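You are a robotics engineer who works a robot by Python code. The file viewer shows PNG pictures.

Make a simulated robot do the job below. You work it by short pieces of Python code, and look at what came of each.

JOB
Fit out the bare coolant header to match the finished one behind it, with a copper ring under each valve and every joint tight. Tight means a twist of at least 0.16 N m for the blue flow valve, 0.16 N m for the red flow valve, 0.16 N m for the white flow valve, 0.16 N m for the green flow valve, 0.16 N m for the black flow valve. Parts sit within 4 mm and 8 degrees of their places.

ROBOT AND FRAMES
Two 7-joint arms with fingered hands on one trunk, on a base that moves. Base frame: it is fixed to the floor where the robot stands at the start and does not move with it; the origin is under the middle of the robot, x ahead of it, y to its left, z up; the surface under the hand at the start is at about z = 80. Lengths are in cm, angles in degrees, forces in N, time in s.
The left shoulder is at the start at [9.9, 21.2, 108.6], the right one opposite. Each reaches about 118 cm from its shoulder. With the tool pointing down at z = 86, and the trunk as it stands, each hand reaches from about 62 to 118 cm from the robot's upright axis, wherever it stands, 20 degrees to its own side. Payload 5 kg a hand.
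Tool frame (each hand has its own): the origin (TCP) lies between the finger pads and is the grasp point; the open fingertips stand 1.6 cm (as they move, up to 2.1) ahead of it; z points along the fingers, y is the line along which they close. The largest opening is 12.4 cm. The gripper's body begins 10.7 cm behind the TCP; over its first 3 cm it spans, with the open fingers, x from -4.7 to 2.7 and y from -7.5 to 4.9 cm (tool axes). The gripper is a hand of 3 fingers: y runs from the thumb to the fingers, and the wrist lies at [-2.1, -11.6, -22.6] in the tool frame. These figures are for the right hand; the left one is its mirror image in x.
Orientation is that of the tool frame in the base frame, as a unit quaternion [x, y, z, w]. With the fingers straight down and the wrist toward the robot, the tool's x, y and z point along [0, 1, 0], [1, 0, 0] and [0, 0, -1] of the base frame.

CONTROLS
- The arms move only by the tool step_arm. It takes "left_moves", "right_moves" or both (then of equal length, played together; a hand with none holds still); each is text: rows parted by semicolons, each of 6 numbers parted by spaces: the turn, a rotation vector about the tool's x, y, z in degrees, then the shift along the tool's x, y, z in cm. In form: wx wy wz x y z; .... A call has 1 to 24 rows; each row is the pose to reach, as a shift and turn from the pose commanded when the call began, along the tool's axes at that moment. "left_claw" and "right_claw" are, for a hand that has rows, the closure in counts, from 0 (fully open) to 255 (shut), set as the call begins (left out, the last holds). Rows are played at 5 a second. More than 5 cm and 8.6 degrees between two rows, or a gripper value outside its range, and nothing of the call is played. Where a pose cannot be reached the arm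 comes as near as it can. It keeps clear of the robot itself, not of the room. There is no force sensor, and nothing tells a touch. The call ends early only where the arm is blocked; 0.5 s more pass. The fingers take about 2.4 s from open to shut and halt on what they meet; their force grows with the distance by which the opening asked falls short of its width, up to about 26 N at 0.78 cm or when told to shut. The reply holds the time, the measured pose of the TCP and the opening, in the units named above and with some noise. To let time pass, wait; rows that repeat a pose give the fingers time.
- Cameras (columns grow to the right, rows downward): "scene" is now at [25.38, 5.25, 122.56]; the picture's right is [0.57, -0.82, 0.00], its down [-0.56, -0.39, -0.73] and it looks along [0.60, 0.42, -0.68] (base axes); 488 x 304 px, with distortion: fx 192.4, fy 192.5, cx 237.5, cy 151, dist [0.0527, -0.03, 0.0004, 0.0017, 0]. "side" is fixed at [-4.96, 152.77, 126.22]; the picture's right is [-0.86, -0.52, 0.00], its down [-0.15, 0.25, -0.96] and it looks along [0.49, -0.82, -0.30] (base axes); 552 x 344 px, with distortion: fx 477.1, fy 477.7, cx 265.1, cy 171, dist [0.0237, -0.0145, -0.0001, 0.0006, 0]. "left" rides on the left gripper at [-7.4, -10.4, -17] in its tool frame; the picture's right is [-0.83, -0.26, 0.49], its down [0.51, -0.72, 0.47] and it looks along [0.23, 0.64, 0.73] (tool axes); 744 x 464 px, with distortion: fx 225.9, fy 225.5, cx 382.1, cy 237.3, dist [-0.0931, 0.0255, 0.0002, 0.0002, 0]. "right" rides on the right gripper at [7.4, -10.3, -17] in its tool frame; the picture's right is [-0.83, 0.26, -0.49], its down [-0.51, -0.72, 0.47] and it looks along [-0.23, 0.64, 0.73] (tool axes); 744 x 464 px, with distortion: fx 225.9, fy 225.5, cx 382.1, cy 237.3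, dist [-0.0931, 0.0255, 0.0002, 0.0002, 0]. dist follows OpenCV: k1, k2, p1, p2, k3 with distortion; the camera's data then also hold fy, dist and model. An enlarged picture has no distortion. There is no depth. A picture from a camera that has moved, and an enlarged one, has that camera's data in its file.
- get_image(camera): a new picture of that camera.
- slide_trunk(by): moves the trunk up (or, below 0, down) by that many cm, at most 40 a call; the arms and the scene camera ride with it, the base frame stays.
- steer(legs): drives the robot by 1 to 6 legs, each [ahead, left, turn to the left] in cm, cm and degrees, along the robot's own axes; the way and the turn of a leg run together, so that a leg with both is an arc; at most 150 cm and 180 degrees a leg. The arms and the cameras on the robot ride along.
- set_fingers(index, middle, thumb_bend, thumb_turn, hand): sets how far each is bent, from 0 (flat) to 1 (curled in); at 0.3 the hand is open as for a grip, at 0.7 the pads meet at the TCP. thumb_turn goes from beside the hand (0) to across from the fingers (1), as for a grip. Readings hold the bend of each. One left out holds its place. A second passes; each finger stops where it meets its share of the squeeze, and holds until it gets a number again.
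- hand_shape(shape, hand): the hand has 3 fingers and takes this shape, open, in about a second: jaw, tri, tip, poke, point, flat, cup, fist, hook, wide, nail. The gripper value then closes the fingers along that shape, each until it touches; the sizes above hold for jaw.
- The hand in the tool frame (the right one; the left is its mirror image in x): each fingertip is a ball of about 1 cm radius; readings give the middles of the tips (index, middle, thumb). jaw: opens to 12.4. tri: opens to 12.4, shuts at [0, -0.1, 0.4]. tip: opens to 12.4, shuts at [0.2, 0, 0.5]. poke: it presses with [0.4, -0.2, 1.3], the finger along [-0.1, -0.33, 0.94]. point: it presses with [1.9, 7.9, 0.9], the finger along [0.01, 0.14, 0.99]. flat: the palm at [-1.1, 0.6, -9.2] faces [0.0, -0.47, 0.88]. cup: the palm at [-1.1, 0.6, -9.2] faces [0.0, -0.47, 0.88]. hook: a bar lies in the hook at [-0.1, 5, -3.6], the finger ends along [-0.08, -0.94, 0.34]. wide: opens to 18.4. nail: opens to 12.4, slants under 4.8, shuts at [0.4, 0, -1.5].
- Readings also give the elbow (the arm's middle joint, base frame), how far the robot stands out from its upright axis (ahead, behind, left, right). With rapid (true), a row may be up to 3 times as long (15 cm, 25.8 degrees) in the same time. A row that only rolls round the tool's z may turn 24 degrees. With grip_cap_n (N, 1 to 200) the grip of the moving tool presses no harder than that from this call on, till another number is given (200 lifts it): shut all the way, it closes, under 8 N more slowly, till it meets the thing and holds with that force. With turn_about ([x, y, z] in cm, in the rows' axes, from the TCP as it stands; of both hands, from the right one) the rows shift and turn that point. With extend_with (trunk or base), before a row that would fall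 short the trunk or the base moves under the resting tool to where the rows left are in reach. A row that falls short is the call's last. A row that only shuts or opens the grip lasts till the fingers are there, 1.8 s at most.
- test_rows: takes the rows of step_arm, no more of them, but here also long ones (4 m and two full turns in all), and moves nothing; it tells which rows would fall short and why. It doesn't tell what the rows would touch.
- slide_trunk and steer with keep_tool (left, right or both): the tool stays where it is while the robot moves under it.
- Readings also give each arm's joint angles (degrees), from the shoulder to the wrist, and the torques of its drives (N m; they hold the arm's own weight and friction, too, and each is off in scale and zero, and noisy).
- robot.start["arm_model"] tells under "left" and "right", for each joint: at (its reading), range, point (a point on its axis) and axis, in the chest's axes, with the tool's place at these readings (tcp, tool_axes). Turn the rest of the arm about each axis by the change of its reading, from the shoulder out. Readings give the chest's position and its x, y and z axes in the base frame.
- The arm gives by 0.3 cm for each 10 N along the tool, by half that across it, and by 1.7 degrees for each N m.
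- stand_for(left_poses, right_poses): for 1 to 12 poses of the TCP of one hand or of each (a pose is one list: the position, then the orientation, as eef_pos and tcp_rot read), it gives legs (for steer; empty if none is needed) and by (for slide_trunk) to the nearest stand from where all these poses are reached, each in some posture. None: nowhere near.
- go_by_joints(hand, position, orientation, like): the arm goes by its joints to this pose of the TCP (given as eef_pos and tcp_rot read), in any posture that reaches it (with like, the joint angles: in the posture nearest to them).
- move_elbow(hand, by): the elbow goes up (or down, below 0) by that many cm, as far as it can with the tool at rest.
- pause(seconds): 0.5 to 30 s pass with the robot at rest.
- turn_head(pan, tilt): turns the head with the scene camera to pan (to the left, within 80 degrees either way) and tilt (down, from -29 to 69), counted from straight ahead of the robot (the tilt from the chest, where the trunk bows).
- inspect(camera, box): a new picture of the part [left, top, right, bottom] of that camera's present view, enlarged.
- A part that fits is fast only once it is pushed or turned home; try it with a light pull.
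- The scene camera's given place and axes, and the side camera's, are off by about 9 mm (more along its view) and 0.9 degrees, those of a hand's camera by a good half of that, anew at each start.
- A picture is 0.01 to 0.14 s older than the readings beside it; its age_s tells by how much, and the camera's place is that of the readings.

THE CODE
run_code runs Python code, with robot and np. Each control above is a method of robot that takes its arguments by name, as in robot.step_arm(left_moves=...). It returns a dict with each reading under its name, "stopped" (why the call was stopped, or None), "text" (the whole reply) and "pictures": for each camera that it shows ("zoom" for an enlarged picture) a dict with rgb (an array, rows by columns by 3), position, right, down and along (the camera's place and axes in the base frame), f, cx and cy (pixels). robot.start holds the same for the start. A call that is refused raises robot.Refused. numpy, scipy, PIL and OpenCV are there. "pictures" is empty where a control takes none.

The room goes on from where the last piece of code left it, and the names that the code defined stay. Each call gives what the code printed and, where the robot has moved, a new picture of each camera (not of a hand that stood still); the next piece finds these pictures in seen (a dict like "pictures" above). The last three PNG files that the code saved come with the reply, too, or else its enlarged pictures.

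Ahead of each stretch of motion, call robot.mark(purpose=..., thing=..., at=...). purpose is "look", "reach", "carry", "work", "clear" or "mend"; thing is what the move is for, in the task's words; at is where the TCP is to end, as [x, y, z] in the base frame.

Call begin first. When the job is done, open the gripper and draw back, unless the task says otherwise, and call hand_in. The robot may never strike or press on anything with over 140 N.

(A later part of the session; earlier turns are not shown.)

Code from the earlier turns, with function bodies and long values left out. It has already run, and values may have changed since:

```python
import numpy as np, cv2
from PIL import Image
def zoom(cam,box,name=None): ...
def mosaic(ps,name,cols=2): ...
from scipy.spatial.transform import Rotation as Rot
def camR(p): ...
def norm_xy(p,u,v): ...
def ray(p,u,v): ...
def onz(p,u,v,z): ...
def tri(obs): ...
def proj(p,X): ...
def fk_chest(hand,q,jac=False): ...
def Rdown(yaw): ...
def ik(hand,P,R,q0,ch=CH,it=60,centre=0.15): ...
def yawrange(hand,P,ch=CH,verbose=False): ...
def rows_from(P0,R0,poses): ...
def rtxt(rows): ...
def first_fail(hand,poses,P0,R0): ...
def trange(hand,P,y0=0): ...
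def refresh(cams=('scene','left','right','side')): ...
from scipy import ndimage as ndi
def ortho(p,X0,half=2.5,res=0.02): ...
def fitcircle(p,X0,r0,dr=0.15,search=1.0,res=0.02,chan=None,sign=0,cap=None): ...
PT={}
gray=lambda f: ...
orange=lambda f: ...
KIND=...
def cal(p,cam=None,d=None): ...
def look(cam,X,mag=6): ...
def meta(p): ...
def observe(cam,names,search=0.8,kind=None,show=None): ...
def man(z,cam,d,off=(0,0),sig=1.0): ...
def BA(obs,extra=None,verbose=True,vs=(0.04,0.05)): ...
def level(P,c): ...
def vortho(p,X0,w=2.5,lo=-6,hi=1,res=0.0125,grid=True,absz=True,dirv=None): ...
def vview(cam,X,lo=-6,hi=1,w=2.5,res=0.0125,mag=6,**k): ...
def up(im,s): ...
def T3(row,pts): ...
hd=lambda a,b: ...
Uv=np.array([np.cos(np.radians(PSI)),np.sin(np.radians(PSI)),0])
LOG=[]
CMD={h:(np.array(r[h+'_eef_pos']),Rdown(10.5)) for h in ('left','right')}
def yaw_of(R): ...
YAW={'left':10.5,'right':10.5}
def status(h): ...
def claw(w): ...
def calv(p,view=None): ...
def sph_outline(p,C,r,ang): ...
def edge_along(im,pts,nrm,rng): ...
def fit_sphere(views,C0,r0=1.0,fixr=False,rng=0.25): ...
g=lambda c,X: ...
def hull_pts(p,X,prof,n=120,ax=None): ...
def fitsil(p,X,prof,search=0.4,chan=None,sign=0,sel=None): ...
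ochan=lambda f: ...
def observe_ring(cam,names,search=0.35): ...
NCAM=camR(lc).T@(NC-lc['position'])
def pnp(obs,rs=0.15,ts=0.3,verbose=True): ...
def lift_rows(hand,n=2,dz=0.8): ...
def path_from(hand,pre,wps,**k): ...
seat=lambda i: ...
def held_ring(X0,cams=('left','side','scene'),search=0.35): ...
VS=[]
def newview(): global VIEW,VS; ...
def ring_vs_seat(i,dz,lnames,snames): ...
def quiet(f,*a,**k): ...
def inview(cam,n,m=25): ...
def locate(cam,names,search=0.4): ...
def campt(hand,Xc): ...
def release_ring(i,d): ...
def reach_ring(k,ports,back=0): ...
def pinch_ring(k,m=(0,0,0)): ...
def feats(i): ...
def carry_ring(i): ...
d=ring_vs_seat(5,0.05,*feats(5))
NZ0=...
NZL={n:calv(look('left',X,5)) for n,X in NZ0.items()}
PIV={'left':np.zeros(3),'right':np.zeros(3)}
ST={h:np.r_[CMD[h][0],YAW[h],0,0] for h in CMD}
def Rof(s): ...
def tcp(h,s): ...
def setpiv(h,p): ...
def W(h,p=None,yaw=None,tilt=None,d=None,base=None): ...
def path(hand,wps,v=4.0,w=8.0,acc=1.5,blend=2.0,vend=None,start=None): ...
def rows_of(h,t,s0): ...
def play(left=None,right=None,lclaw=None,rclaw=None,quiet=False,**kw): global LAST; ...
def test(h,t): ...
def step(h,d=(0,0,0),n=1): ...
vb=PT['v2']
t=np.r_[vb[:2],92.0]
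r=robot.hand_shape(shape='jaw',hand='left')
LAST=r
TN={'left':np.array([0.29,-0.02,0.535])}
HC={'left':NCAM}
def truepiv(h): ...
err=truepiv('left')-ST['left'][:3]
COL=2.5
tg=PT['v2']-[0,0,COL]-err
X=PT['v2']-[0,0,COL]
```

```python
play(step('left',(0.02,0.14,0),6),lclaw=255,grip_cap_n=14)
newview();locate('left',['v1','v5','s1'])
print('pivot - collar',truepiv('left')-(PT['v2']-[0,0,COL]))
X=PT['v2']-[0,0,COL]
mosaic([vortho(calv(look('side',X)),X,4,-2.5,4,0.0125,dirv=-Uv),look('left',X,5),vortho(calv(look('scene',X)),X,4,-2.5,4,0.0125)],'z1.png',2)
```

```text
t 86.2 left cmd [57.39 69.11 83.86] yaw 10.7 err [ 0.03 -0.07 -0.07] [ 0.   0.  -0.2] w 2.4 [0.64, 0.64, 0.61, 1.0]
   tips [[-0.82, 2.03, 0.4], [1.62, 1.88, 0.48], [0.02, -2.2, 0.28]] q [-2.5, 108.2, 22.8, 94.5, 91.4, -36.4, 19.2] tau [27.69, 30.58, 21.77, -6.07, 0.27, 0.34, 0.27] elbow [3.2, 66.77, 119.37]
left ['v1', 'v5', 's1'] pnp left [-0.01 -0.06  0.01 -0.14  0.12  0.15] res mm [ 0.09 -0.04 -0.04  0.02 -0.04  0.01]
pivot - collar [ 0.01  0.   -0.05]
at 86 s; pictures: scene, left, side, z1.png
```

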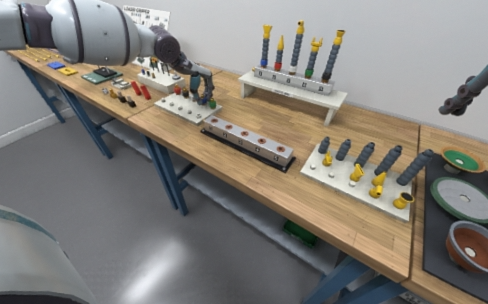

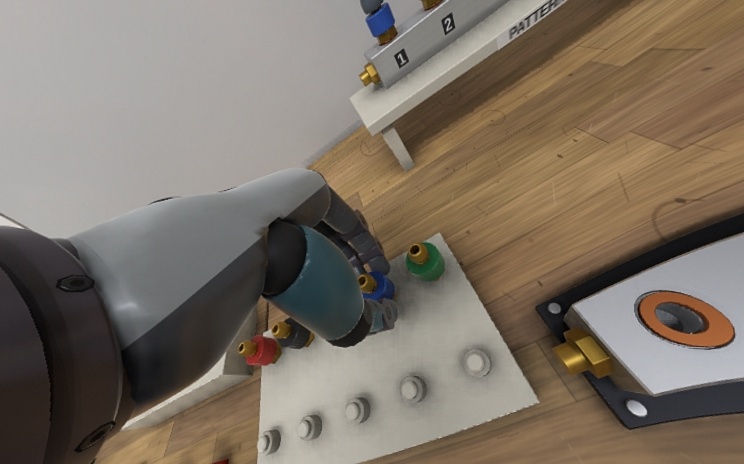

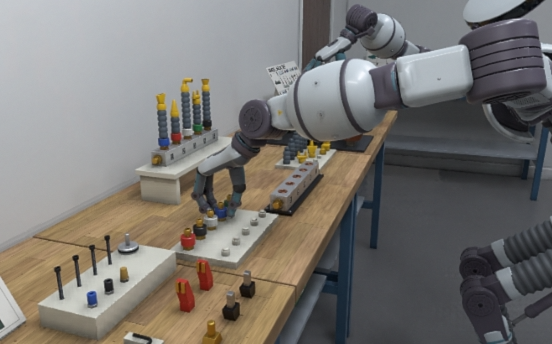

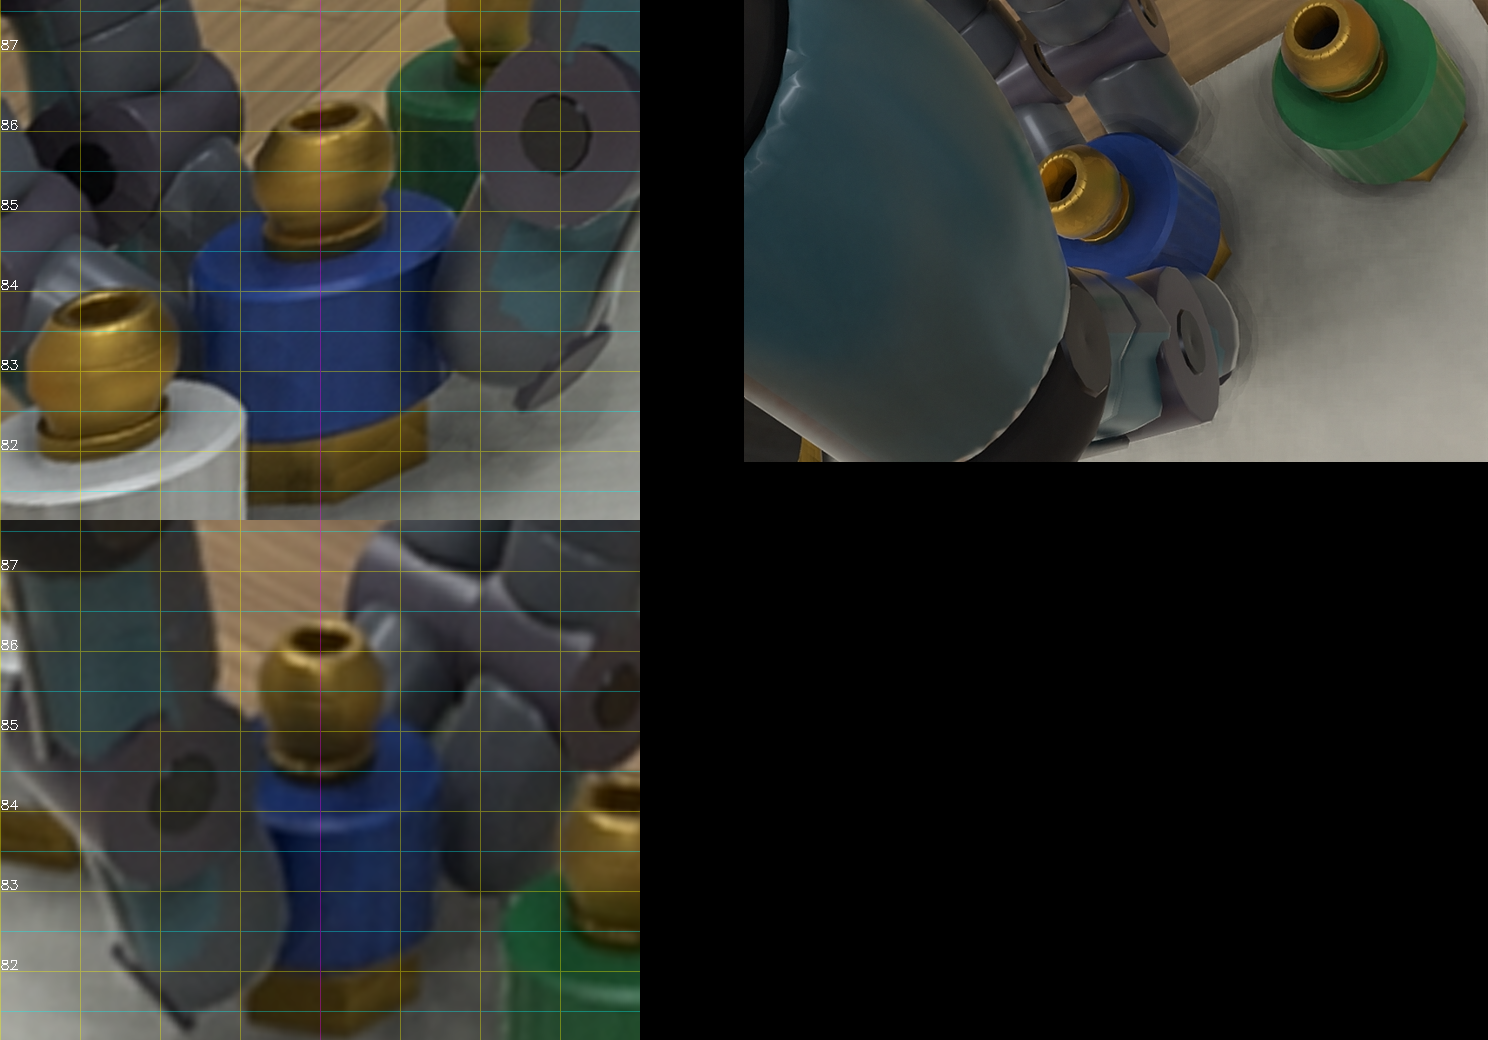

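```python
ERR=truepiv('left')-ST['left'][:3];print(ERR)
tg=np.r_[PT['p1'][:2],89.1]-ERR
robot.mark(purpose='carry',thing='blue flow valve',at=list(tg-[0,0,1.5]))
up_=[W('left',d=[0,0,z]) for z in (0.6,1.5)]
tr=up_+path('left',[W('left',p=np.r_[ST['left'][:2],90.6]),W('left',p=np.r_[tg[:2],90.6]),W('left',p=tg)],v=3.5,vend=0.7,start=up_[-1])
play(tr)
newview();locate('left',['s2','s3','s4','s5']);locate('scene',['s3','s4','s5','h1','h3','h5'])
X=np.r_[PT['p1'][:2],88.0];print('pivot - port',truepiv('left')-PT['p1'])
mosaic([vortho(calv(look('side',X)),X,3.5,-3.7,4.3,0.0125),vortho(calv(look('scene',X)),X,3.5,-3.7,4.3,0.0125),look('left',X,5)],'z1.png',3)
```

```text
[-0.21 -0.02  0.19]
t 89.1 left cmd [50.15 52.45 89.36] yaw 10.7 err [-0.03 -0.11  0.13] [ 0.   0.  -0.2] w 2.23 [0.65, 0.64, 0.62, 1.0]
   tips [[-0.78, 1.94, 0.48], [1.48, 1.86, 0.49], [0.02, -2.2, 0.28]] q [15.5, 99.9, 19.8, 121.9, 72.3, -55.1, 44.1] tau [22.48, 32.34, 22.63, -4.86, -0.17, 0.26, 0.13] elbow [-3.23, 67.31, 116.01]
left ['s2', 's3', 's4', 's5'] pnp left [ 0.03  0.02  0.03 -0.05 -0.09  0.04] res mm [ 0.07 -0.19 -0.2   0.14  0.01  0.03  0.05 -0.02]
scene ['s3', 's4', 's5', 'h1', 'h3', 'h5'] pnp scene [-0.01 -0.01 -0.02 -0.02 -0.   -0.03] res mm [-0.09  0.03  0.12  0.01  0.03 -0.04 -0.03 -0.01 -0.07  0.03  0.05 -0.01]
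pivot - port [-0.08 -0.15  4.43]
at 89 s; pictures: scene, left, side
```

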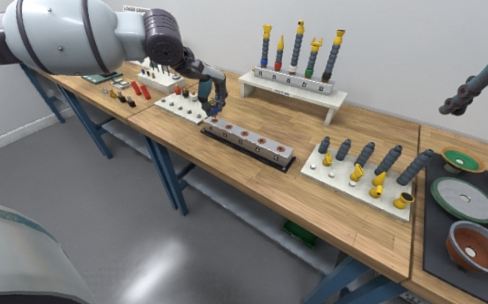

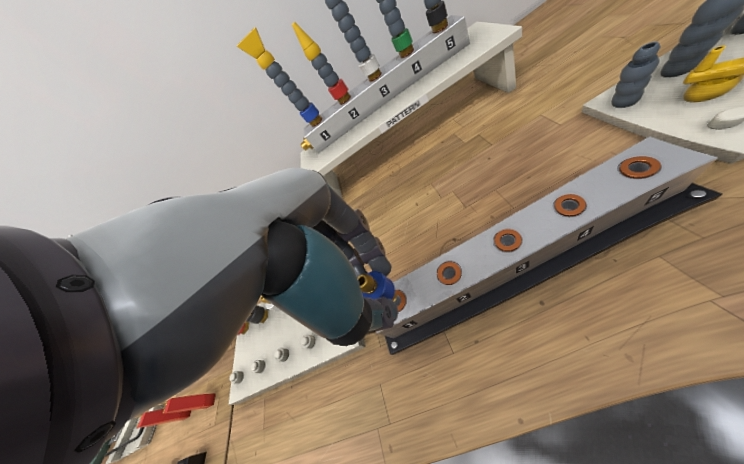

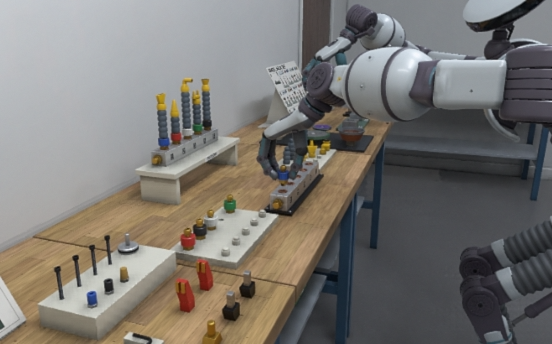

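```python
def row(ims):
    ims=[p['rgb'] if isinstance(p,dict) else p for p in ims];h=max(i.shape[0] for i in ims)
    return np.hstack([np.pad(i,((0,h-i.shape[0]),(0,4),(0,0))) for i in ims])
def save(name,*rows):
    rs=[row(r) for r in rows];w=max(r.shape[1] for r in rs)
    M=np.vstack([np.pad(r,((0,4),(0,w-r.shape[1]),(0,0))) for r in rs])
    s=min(1,1900/max(M.shape[:2]))
    if s<1: M=cv2.resize(M,None,fx=s,fy=s,interpolation=cv2.INTER_AREA)
    Image.fromarray(M).save(name)
save('z1.png',[vortho(calv(look('side',X)),X,3,-3.7,4.3,0.01),vortho(calv(look('scene',X)),X,3,-3.7,4.3,0.01),look('left',X+[0,0,1],6)['rgb'][:,100:644]])
```

```text
at 89 s; pictures: z1.png
```

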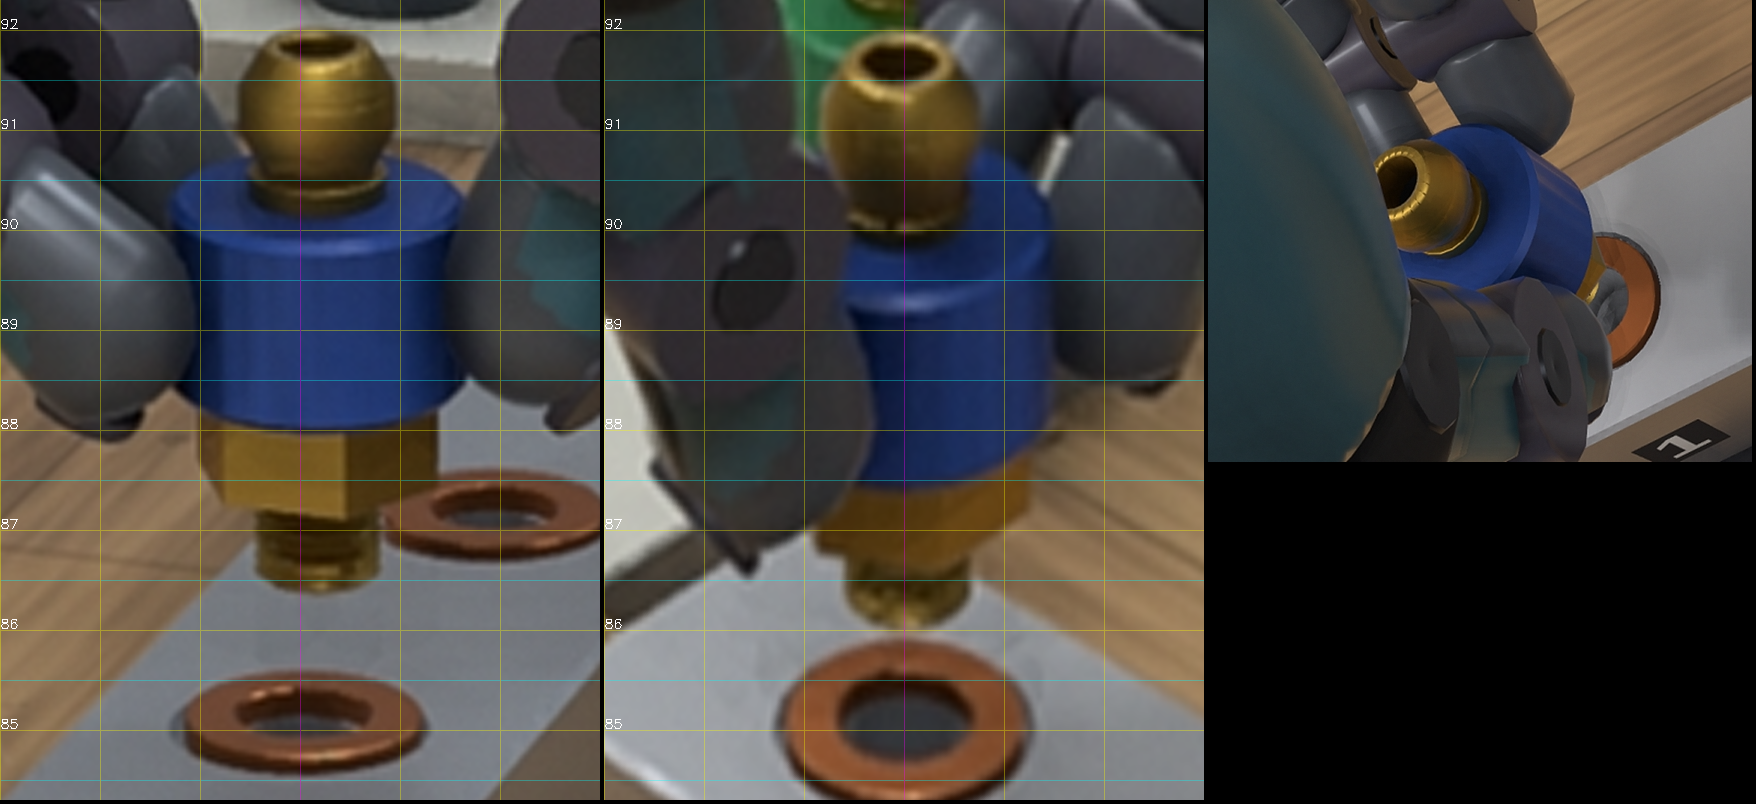

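```python
def lateral(p,X,z0,z1,r,search=0.45,res=0.01,chan=None):
    """sideways offset of an upright cylinder of radius r between heights z0..z1 (absolute)"""
    w=r+search+0.2;im=vortho(p,np.r_[X[:2],0],w,z0,z1,res,grid=False).astype(float)
    if chan is not None: im=chan(im)[...,None]
    G=np.sqrt(np.linalg.norm(np.gradient(ndi.gaussian_filter(im,(1,2,0)),axis=1),axis=-1)).mean(0)
    a=np.arange(-w,w,res);c=np.arange(-search,search,0.005);best=None
    for rr in (r-0.02,r,r+0.02):
        S_=np.interp(c-rr,a,G)+np.interp(c+rr,a,G)
        if best is None or S_.max()>best[0]: best=(S_.max(),c[S_.argmax()])
    d=np.array(X[:2])-p['position'][:2];d/=np.linalg.norm(d)
    return np.array([d[1],-d[0]]),best[1]
def lat2(ps,X,z0,z1,r,**k):
    A,b=zip(*[lateral(p,X,z0,z1,r,**k) for p in ps]);return np.array(X[:2])+np.linalg.lstsq(np.array(A),np.array(b),rcond=None)[0]
def top_hole(X0,cams,kind='v',search=0.45,smin=1.8):
    rs=[]
    for c in cams:
        z=calv(look(c,X0));sr=search*(2.2 if c=='side' else 1)
        X,r_,s,v=fitcircle(z,X0,search=sr,res=0.025,**KIND[kind]);v=cv2.resize(v,(170,170));cv2.putText(v,'%s %.1f'%(c,s),(2,14),0,0.5,(255,255,0),1);VS.append(v)
        if s>smin: rs.append((z,*proj(z,X)[0]))
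    if len(rs)<2: return None,None
    return tri(rs)
def mark_v(im,p,X,w,hi,res,pts):
    d=np.array(X[:2])-p['position'][:2];d/=np.linalg.norm(d);s=np.array([d[1],-d[0]])
    for P,r in pts:
        for k in (-1,1):
            cv2.drawMarker(im,(int(round(((P[:2]-X[:2])@s+k*r+w)/res)),int(round((hi+X[2]-P[2])/res))),(0,255,0),0,9,1)
    return im
yellow=lambda f:f[...,0]+f[...,1]-2*f[...,2]
def valve_vs_port(i,lnames,snames,stub=True,cams=('left','side','scene')):
    global VS
    newview();locate('left',lnames);locate('scene',snames);VS=[]
    p=PT['p%d'%i];piv=truepiv('left');T,rr=top_hole(piv+[0,0,COL],cams)
    if T is None: T=piv+[0,0,COL];print('no top')
    X=np.r_[p[:2],87.5];ps=[calv(look(c,np.r_[p[:2],T[2]-3])) for c in ('side','scene')];B=None;pts=[(T,0.385)]
    if stub:
        zb=T[2]-5.3
        A,b=zip(lateral(ps[0],p,zb+0.15,zb+0.45,0.62),lateral(ps[1],p,zb-0.1,zb+0.1,0.62))
        B=np.r_[p[:2]+np.linalg.solve(np.array(A),np.array(b)),zb];pts.append((B+[0,0,0.1],0.62))
        print('stub - port',B-p,'tilt deg',np.degrees((T-B)[:2]/5.1))
    print('top - port',T-p,rr,'pivot - port',piv-p)
    save('z1.png',[mark_v(vortho(q,X,3,-3.2,4.8,0.0125),q,X,3,4.8,0.0125,pts) for q in ps]+[np.vstack(VS)])
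    return T,B
T,B=valve_vs_port(1,['s2','s3','s4','s5'],['s3','s4','s5','h1','h3','h5'])
```

```text
left ['s2', 's3', 's4', 's5'] pnp left [ 0.03  0.02  0.03 -0.05 -0.09  0.04] res mm [ 0.07 -0.19 -0.2   0.14  0.01  0.03  0.05 -0.02]
scene ['s3', 's4', 's5', 'h1', 'h3', 'h5'] pnp scene [-0.01 -0.01 -0.02 -0.02 -0.   -0.03] res mm [-0.09  0.03  0.12  0.01  0.03 -0.04 -0.03 -0.01 -0.07  0.03  0.05 -0.01]
stub - port [-0.1  -0.19  1.62] tilt deg [-0.47  0.8 ]
top - port [-0.14 -0.12  6.92] [0.03, 0.01, 0.04] pivot - port [-0.08 -0.15  4.43]
at 89 s; pictures: z1.png
```

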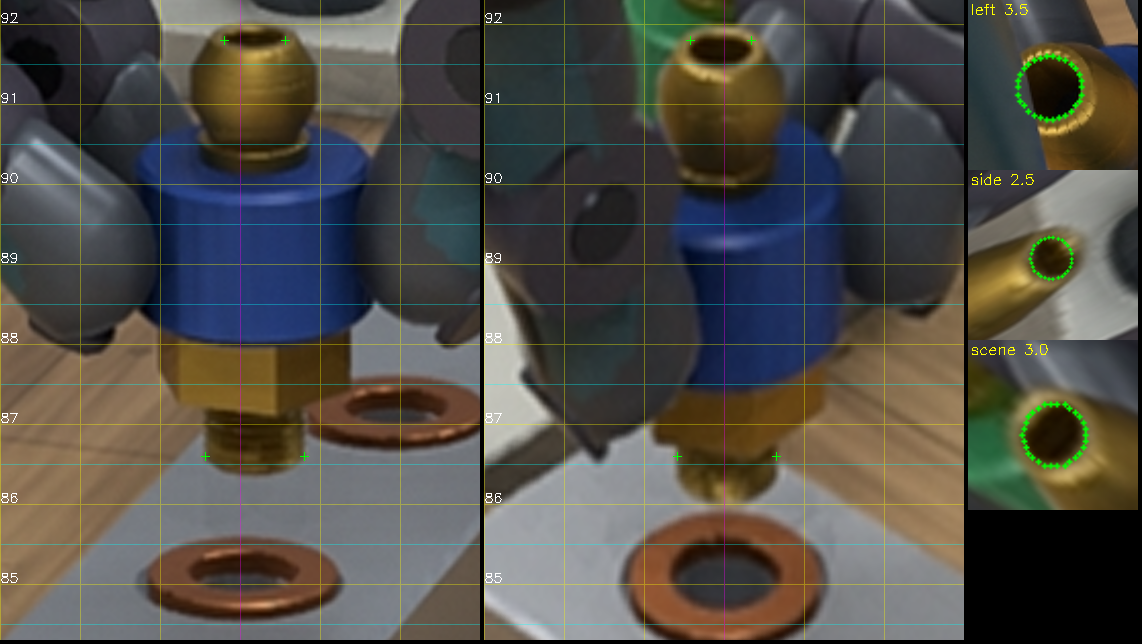

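```python
m=np.array([0.06,0.18,-1.2])
play(path('left',[W('left',d=m*[1,1,0.5]),W('left',d=m)],v=0.6))
T,B=valve_vs_port(1,['s2','s3','s4','s5'],['s3','s4','s5','h1','h3','h5'])
```

```text
t 90.1 left cmd [50.21 52.63 88.16] yaw 10.7 err [-0.02 -0.11 -0.02] [ 0.07  0.09 -0.2 ] w 2.23 [0.65, 0.64, 0.62, 1.0]
   tips [[-0.78, 1.94, 0.48], [1.48, 1.86, 0.49], [0.02, -2.2, 0.28]] q [14.3, 99.9, 19.2, 121.7, 71.2, -53.7, 44.5] tau [22.36, 32.34, 22.33, -4.12, -0.31, 0.2, 0.26] elbow [-3.1, 67.27, 115.9]
left ['s2', 's3', 's4', 's5'] pnp left [ 0.03  0.02  0.03 -0.09 -0.08 -0.02] res mm [ 0.06 -0.23 -0.29  0.19  0.04  0.01  0.04 -0.01]
scene ['s3', 's4', 's5', 'h1', 'h3', 'h5'] pnp scene [-0.   -0.01 -0.02 -0.02  0.01 -0.06] res mm [-0.11  0.02  0.16 -0.01  0.04 -0.01 -0.04 -0.05 -0.07  0.05  0.05 -0.01]
stub - port [-0.07  0.    0.21] tilt deg [-0.27  1.45]
top - port [-0.09  0.13  5.51] [0.02, 0.01, 0.02] pivot - port [-0.07  0.08  3.06]
at 90 s; pictures: scene, left, side, z1.png
```

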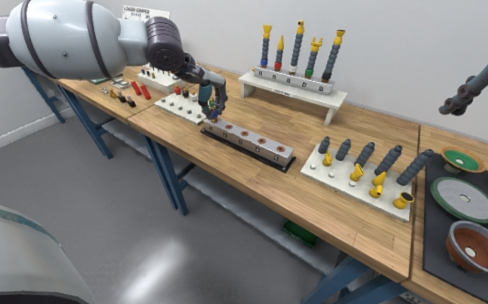

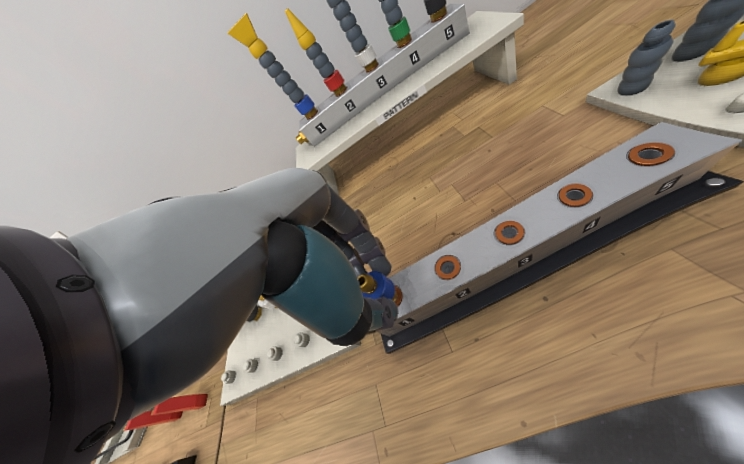

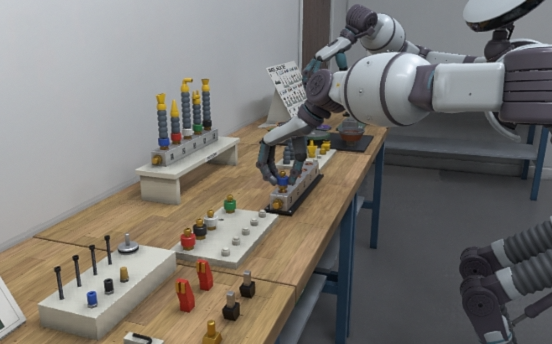

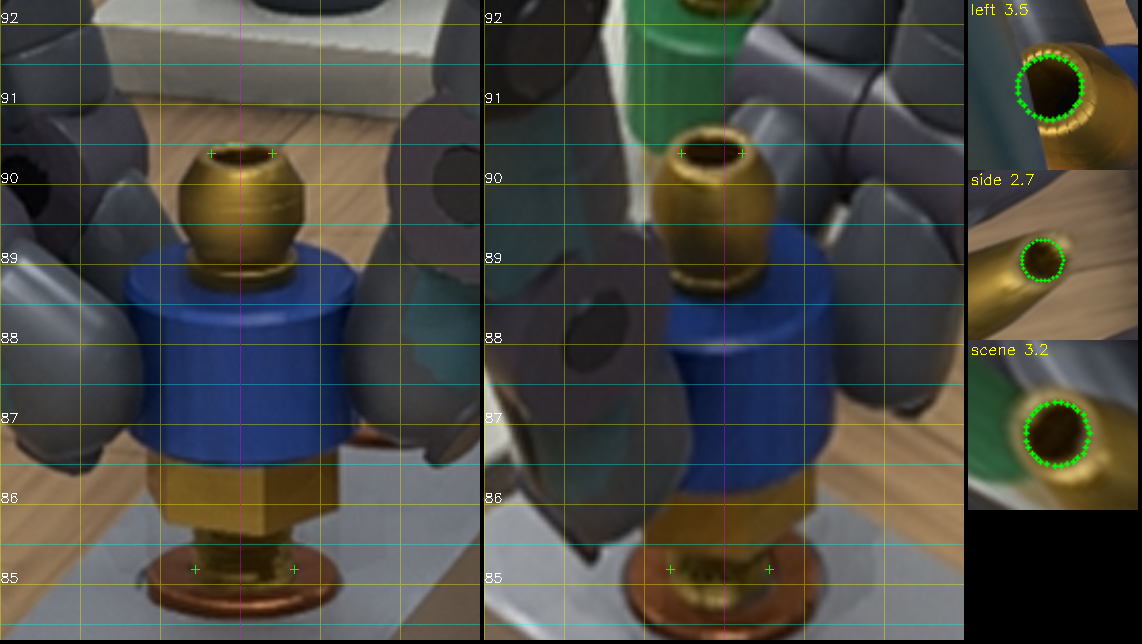

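```python
m=np.array([0.06,-0.03,-0.6])
play(path('left',[W('left',d=m*[1,1,0.3]),W('left',d=m)],v=0.25))
T,B=valve_vs_port(1,['s2','s3','s4','s5'],['s3','s4','s5','h1','h3','h5'],stub=False)
```

```text
t 90.8 left cmd [50.27 52.6  87.56] yaw 10.7 err [ 0.19 -0.19  0.12] [ 0.   0.  -0.2] w 2.22 [0.65, 0.64, 0.62, 1.0]
   tips [[-0.78, 1.94, 0.48], [1.48, 1.86, 0.49], [0.02, -2.2, 0.28]] q [13.5, 100.3, 19.2, 121.6, 70.7, -52.9, 45.1] tau [20.15, 31.73, 20.68, -5.24, -0.68, 0.3, 0.11] elbow [-2.79, 67.24, 116.05]
left ['s2', 's3', 's4', 's5'] pnp left [ 0.01  0.02 -0.    0.06 -0.07  0.06] res mm [ 0.08 -0.11 -0.19  0.19  0.06  0.02 -0.   -0.05]
scene ['s3', 's4', 's5', 'h1', 'h3', 'h5'] pnp scene [-0.01 -0.02 -0.02 -0.01  0.   -0.  ] res mm [-0.12 -0.    0.15 -0.01  0.08  0.01 -0.08 -0.02 -0.07  0.05  0.06 -0.03]
top - port [-0.01  0.01  5.15] [0.03, 0.02, 0.01] pivot - port [0.06 0.01 2.68]
at 91 s; pictures: scene, left, side, z1.png
```

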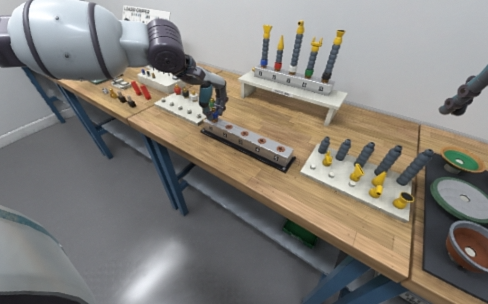

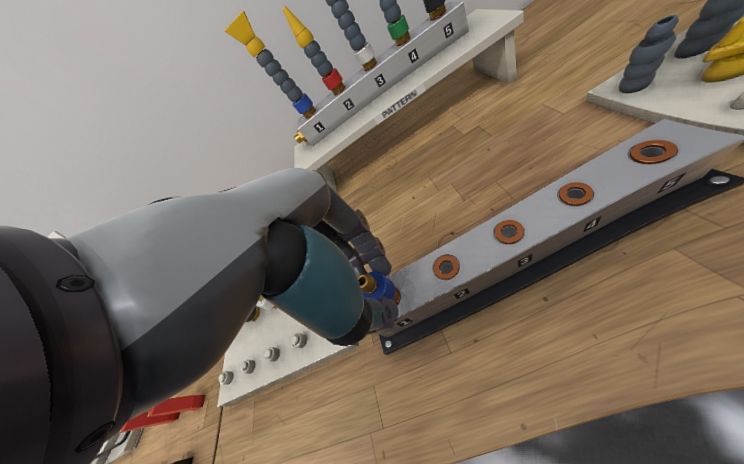

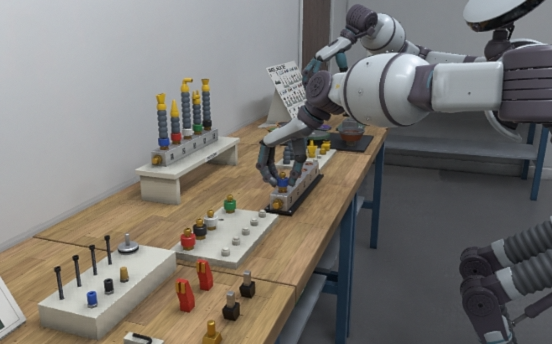

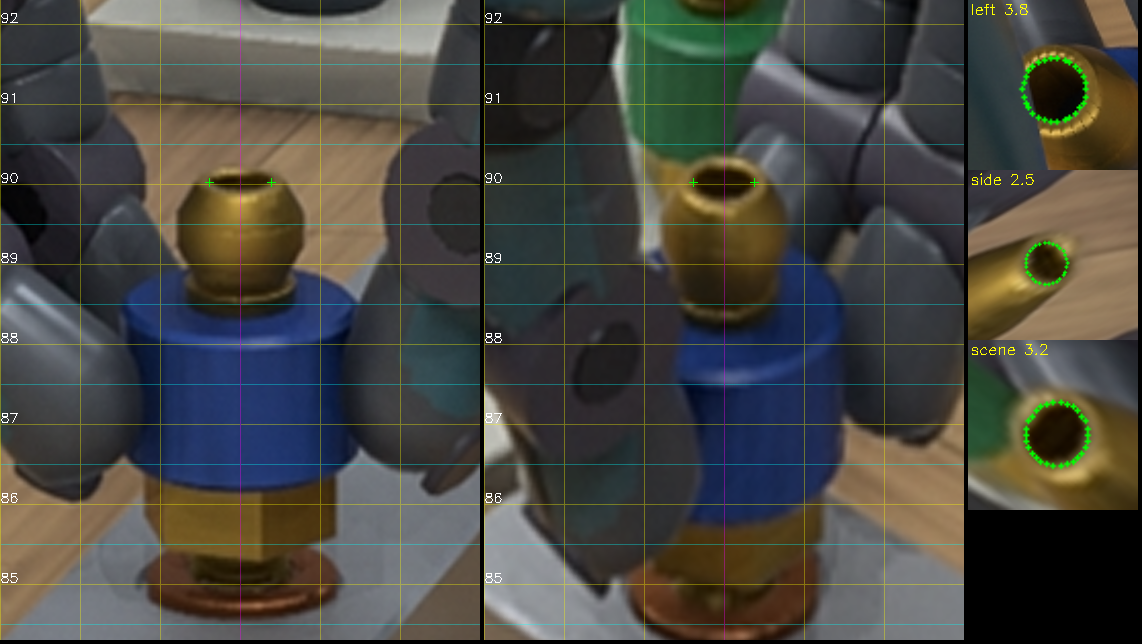

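```python
setpiv('left',[0.33,0.03,0.45])
def turn_rows(h,yaw,dz=0,w=8.4,d=(0,0,0)):
    return path(h,[W(h,yaw=yaw,d=np.array(d,float)+[0,0,dz])],v=4,w=w,acc=2.0)
for y in (-150,-165,-180,-195): print(y,test('left',turn_rows('left',y)))
robot.mark(purpose='work',thing='blue flow valve',at=list(CMD['left'][0]))
try:
    play(turn_rows('left',-80,w=13))
except robot.Refused as e:
    print('refused',e);play(turn_rows('left',-80))
def valve_top(i,cams=('left','side','scene'),z=5.0,snames=('s3','s4','s5','h1','h3','h5'),lnames=()):
    global VS
    newview();quiet(locate,'scene',list(snames));VS=[]
    p=PT['p%d'%i];X=np.r_[p[:2],87.5];ims=[]
    for c in cams:
        if c=='left': continue
        q=calv(look(c,X));ims.append(vortho(q,X,3,-3.2,4.0,0.0125))
        Xc,r_,s,v=fitcircle(q,p+[0,0,z],search=1.0 if c=='side' else 0.6,res=0.025,**KIND['v'])
        o,dd=ray(q,*proj(q,Xc)[0]);t_=((p-o)[:2]@dd[:2])/(dd[:2]@dd[:2]);Y=o+t_*dd
        print(c,'top - port',Y-p,'s %.1f'%s)
    save('z1.png',ims+[look('left',p+[0,0,3],6)['rgb'][:,100:644]])
valve_top(1)
```

```text
-150 True
-165 True
left hand would fall short: row 12, 13 (row 12: joint 2, 7 at its end (1 is at the shoulder); short by 0.1 cm and 20.0 degrees; another posture of the arm reaches the last pose; with extend_with the robot looks for a place from which the rows are in reach)
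left fingertips at the last pose, as now bent (base frame): [[48.4, 54.1, 87.2], [48.4, 51.7, 87.1], [52.5, 53.2, 87.3]]
-180 False
left hand would fall short: row 12, 13, 14 (row 12: joint 2, 7 at its end (1 is at the shoulder); short by 0.1 cm and 20.0 degrees; another posture of the arm reaches the last pose; with extend_with the robot looks for a place from which the rows are in reach)
left fingertips at the last pose, as now bent (base frame): [[48.8, 54.5, 87.2], [48.2, 52.2, 87.1], [52.5, 52.6, 87.3]]
-195 False
t 93.1 left cmd [49.91 52.9  87.56] yaw -80.0 err [ 0.07 -0.15  0.16] [-0.19 -0.48  0.1 ] w 2.2 [0.64, 0.64, 0.63, 1.0]
   tips [[-0.78, 1.94, 0.48], [1.66, 1.93, 0.59], [-0.08, -2.07, 0.27]] q [-10.7, 110.9, 36.5, 94.5, 141.7, -69.3, -85.1] tau [27.52, 24.6, 20.42, -5.32, 1.27, -1.01, 0.16] elbow [6.67, 66.16, 119.43]
side top - port [-0.12 -0.06  5.07] s 0.9
scene top - port [-0.03  0.02  5.1 ] s 2.9
at 93 s; pictures: scene, left, side, z1.png
```

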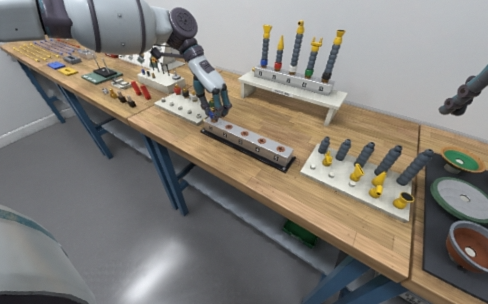

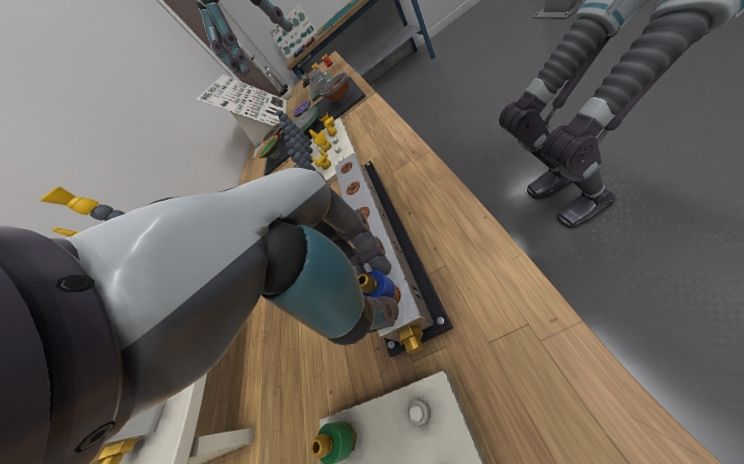

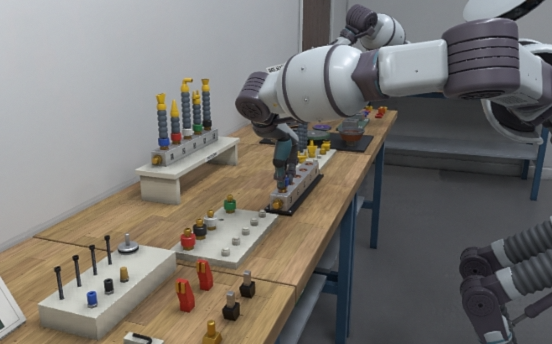

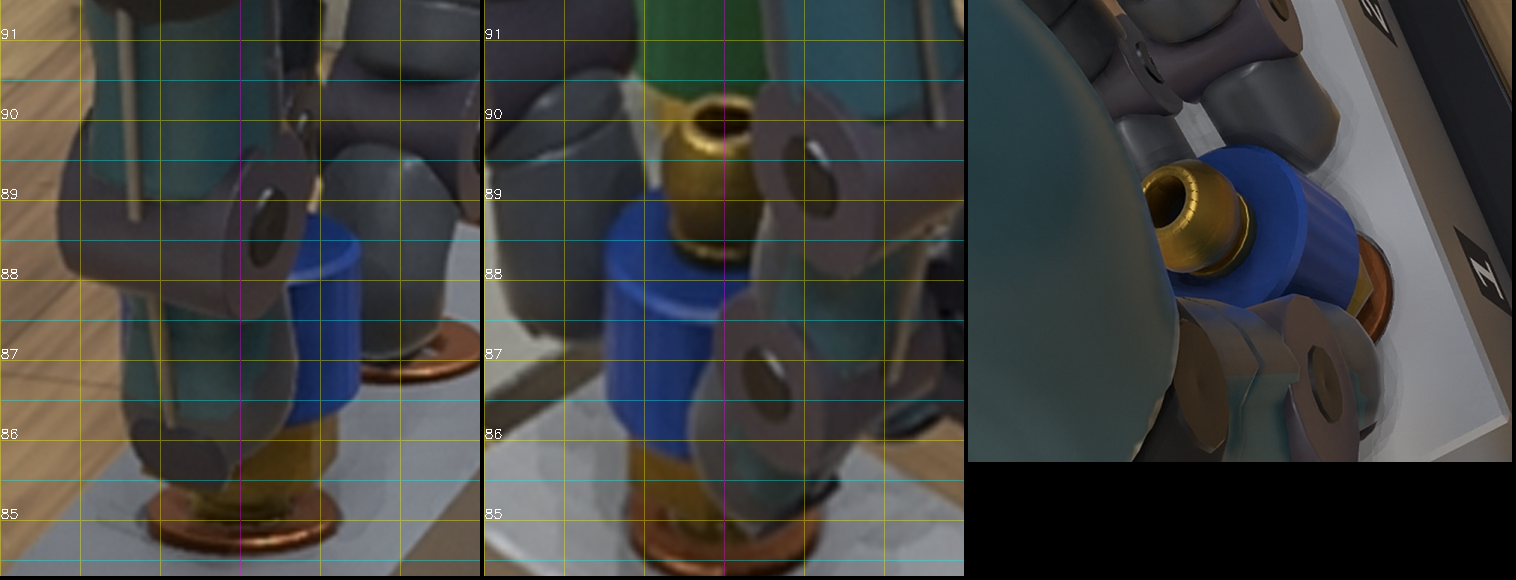

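```python
print(test('left',turn_rows('left',-160,w=13)))
play(turn_rows('left',-160,w=13))
valve_top(1,z=5.05)
for y in (100,120,135,150,165): print(y,test('left',turn_rows('left',y,w=15)))
```

```text
True
t 95.1 left cmd [50.16 53.25 87.56] yaw -160.0 err [-0.01 -0.17  0.15] [-0.35  0.1   0.11] w 2.24 [0.65, 0.64, 0.62, 1.0]
   tips [[-0.78, 1.94, 0.48], [1.47, 1.88, 0.47], [0.03, -2.26, 0.38]] q [-22.6, 127.2, 44.4, 86.3, 130.1, -104.0, -148.3] tau [35.86, 15.5, 17.93, -7.41, 0.08, -1.77, 0.19] elbow [19.65, 61.15, 122.47]
side top - port [-0.01 -0.    5.09] s 2.7
scene top - port [-0.01  0.01  5.07] s 3.0
left hand would fall short: row 13, 14, 15, 16, 17, 18, 19, 20 (row 13: joint 6, 7 at its end (1 is at the shoulder); short by 0.2 cm and 139.0 degrees; another posture of the arm reaches the last pose; with extend_with the robot looks for a place from which the rows are in reach)
left fingertips at the last pose, as now bent (base frame): [[51.2, 54.9, 87.2], [48.8, 54.5, 87.1], [50.9, 50.7, 87.3]]
100 False
left hand would fall short: row 14, 15, 16, 17, 18, 19, 20, 21, 22 (row 14: joint 6, 7 at its end (1 is at the shoulder); short by 0.1 cm and 131.0 degrees; another posture of the arm reaches the last pose; with extend_with the robot looks for a place from which the rows are in reach)
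left fingertips at the last pose, as now bent (base frame): [[50.4, 55.1, 87.2], [48.3, 53.9, 87.1], [51.6, 51.0, 87.3]]
120 False
left hand would fall short: row 14, 15, 16, 17, 18, 19, 20, 21, 22, 23 (row 14: joint 6, 7 at its end (1 is at the shoulder); short by 0.1 cm and 130.0 degrees; another posture of the arm reaches the last pose; with extend_with the robot looks for a place from which the rows are in reach)
left fingertips at the last pose, as now bent (base frame): [[49.8, 55.0, 87.2], [48.1, 53.3, 87.1], [52.0, 51.4, 87.3]]
135 False
left hand would fall short: row 14, 15, 16, 17, 18, 19, 20, 21, 22, 23, 24 (row 14: joint 6, 7 at its end (1 is at the shoulder); short by 0.1 cm and 130.0 degrees; another posture of the arm reaches the last pose; with extend_with the robot looks for a place from which the rows are in reach)
left fingertips at the last pose, as now bent (base frame): [[49.3, 54.9, 87.2], [48.1, 52.8, 87.1], [52.3, 51.9, 87.3]]
150 False
left hand would fall short: row 7, 8, 9, 10, 11, 12 (row 7: joint 6, 7 at its end (1 is at the shoulder); short by 0.2 cm and 130.0 degrees; another posture of the arm reaches the last pose; with extend_with the robot looks for a place from which the rows are in reach)
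left fingertips at the last pose, as now bent (base frame): [[48.8, 54.5, 87.2], [48.2, 52.2, 87.1], [52.5, 52.5, 87.3]]
165 False
at 95 s; pictures: scene, left, side, z1.png
```

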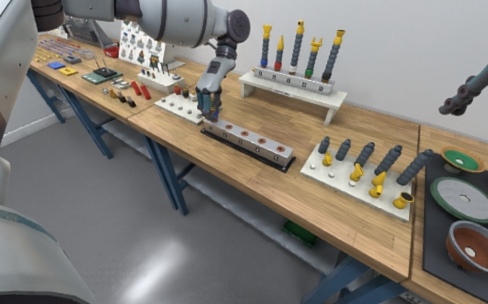

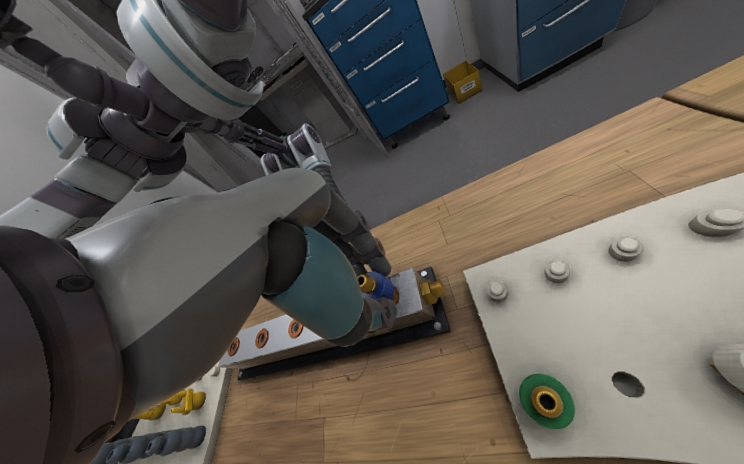

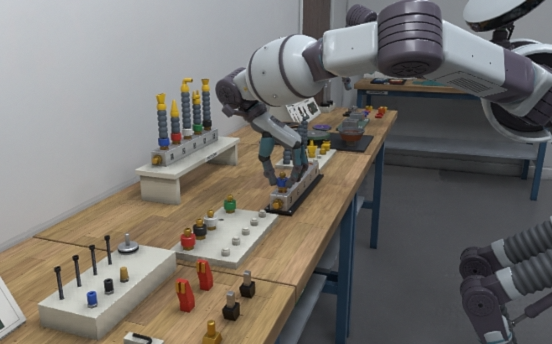

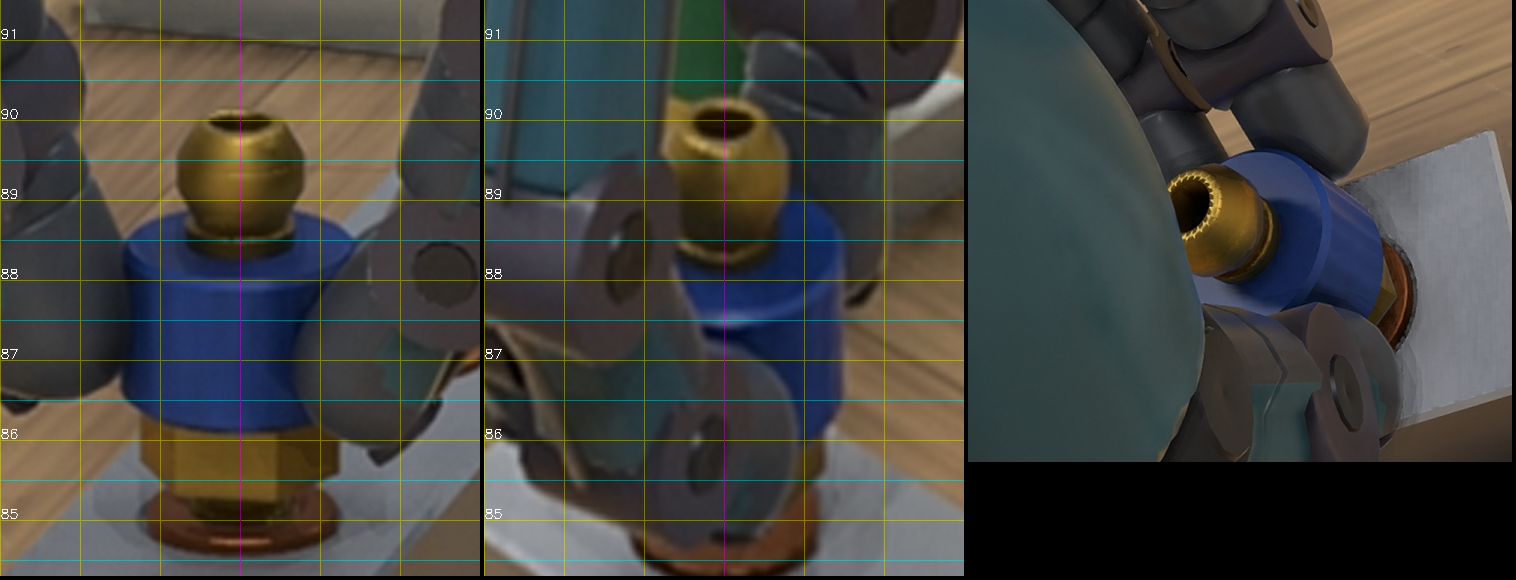

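```python
def rows_tcp(h,t,s0):
    rr=rows_of(h,t,s0);P0,R0=tcp(h,s0)
    return [np.r_[r_[:3],R0.T@(tcp(h,s)[0]-P0)] for r_,s in zip(rr,t)]
def test(h,t,verbose=True):
    t=list(t);k=max(1,int(np.ceil(len(t)/23)));t=t[k-1::k]+t[-1:]
    r=robot.test_rows(**{h+'_moves':rtxt(rows_tcp(h,t,ST[h]))});ok='every row' in r['text']
    if not ok and verbose: print(r['text'].split('\n')[0][:160])
    return ok
for y in (100,120,135,150,165): print(y,test('left',turn_rows('left',y,w=15)))
```

```text
100 True
120 True
135 True
150 True
165 True
at 95 s; pictures: scene, side
```

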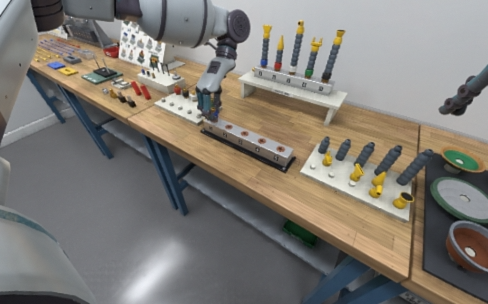

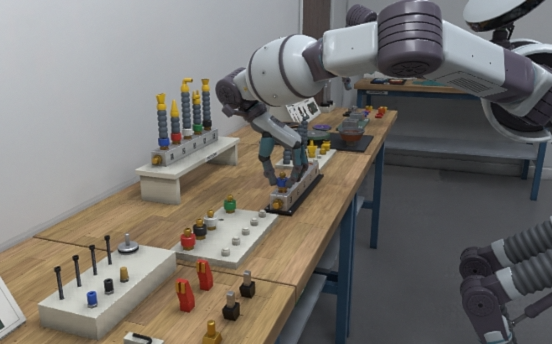

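```python
def back_stroke(h,yaw,w=20,op=3.5):
    return play(step(h)+turn_rows(h,yaw,w=w),lclaw=claw(op))
back_stroke('left',140)
valve_top(1,z=5.05)
```

```text
t 100.3 left cmd [50.48 53.16 87.56] yaw 140.0 err [ 0.04 -0.08 -0.08] [-0.15  0.06 -0.2 ] w 3.62 [0.59, 0.59, 0.58, 1.0]
   tips [[-0.89, 2.72, 0.49], [1.57, 2.72, 0.57], [0.0, -2.81, 0.34]] q [-12.9, 133.5, 33.1, 101.6, 105.2, -98.8, 166.2] tau [35.36, 17.74, 17.59, -8.27, -0.17, -1.98, 0.17] elbow [20.37, 58.1, 129.03]
side top - port [-1.03 -0.55  5.2 ] s 1.0
scene top - port [-0.01  0.01  5.07] s 3.2
at 100 s; pictures: scene, left, side, z1.png
```

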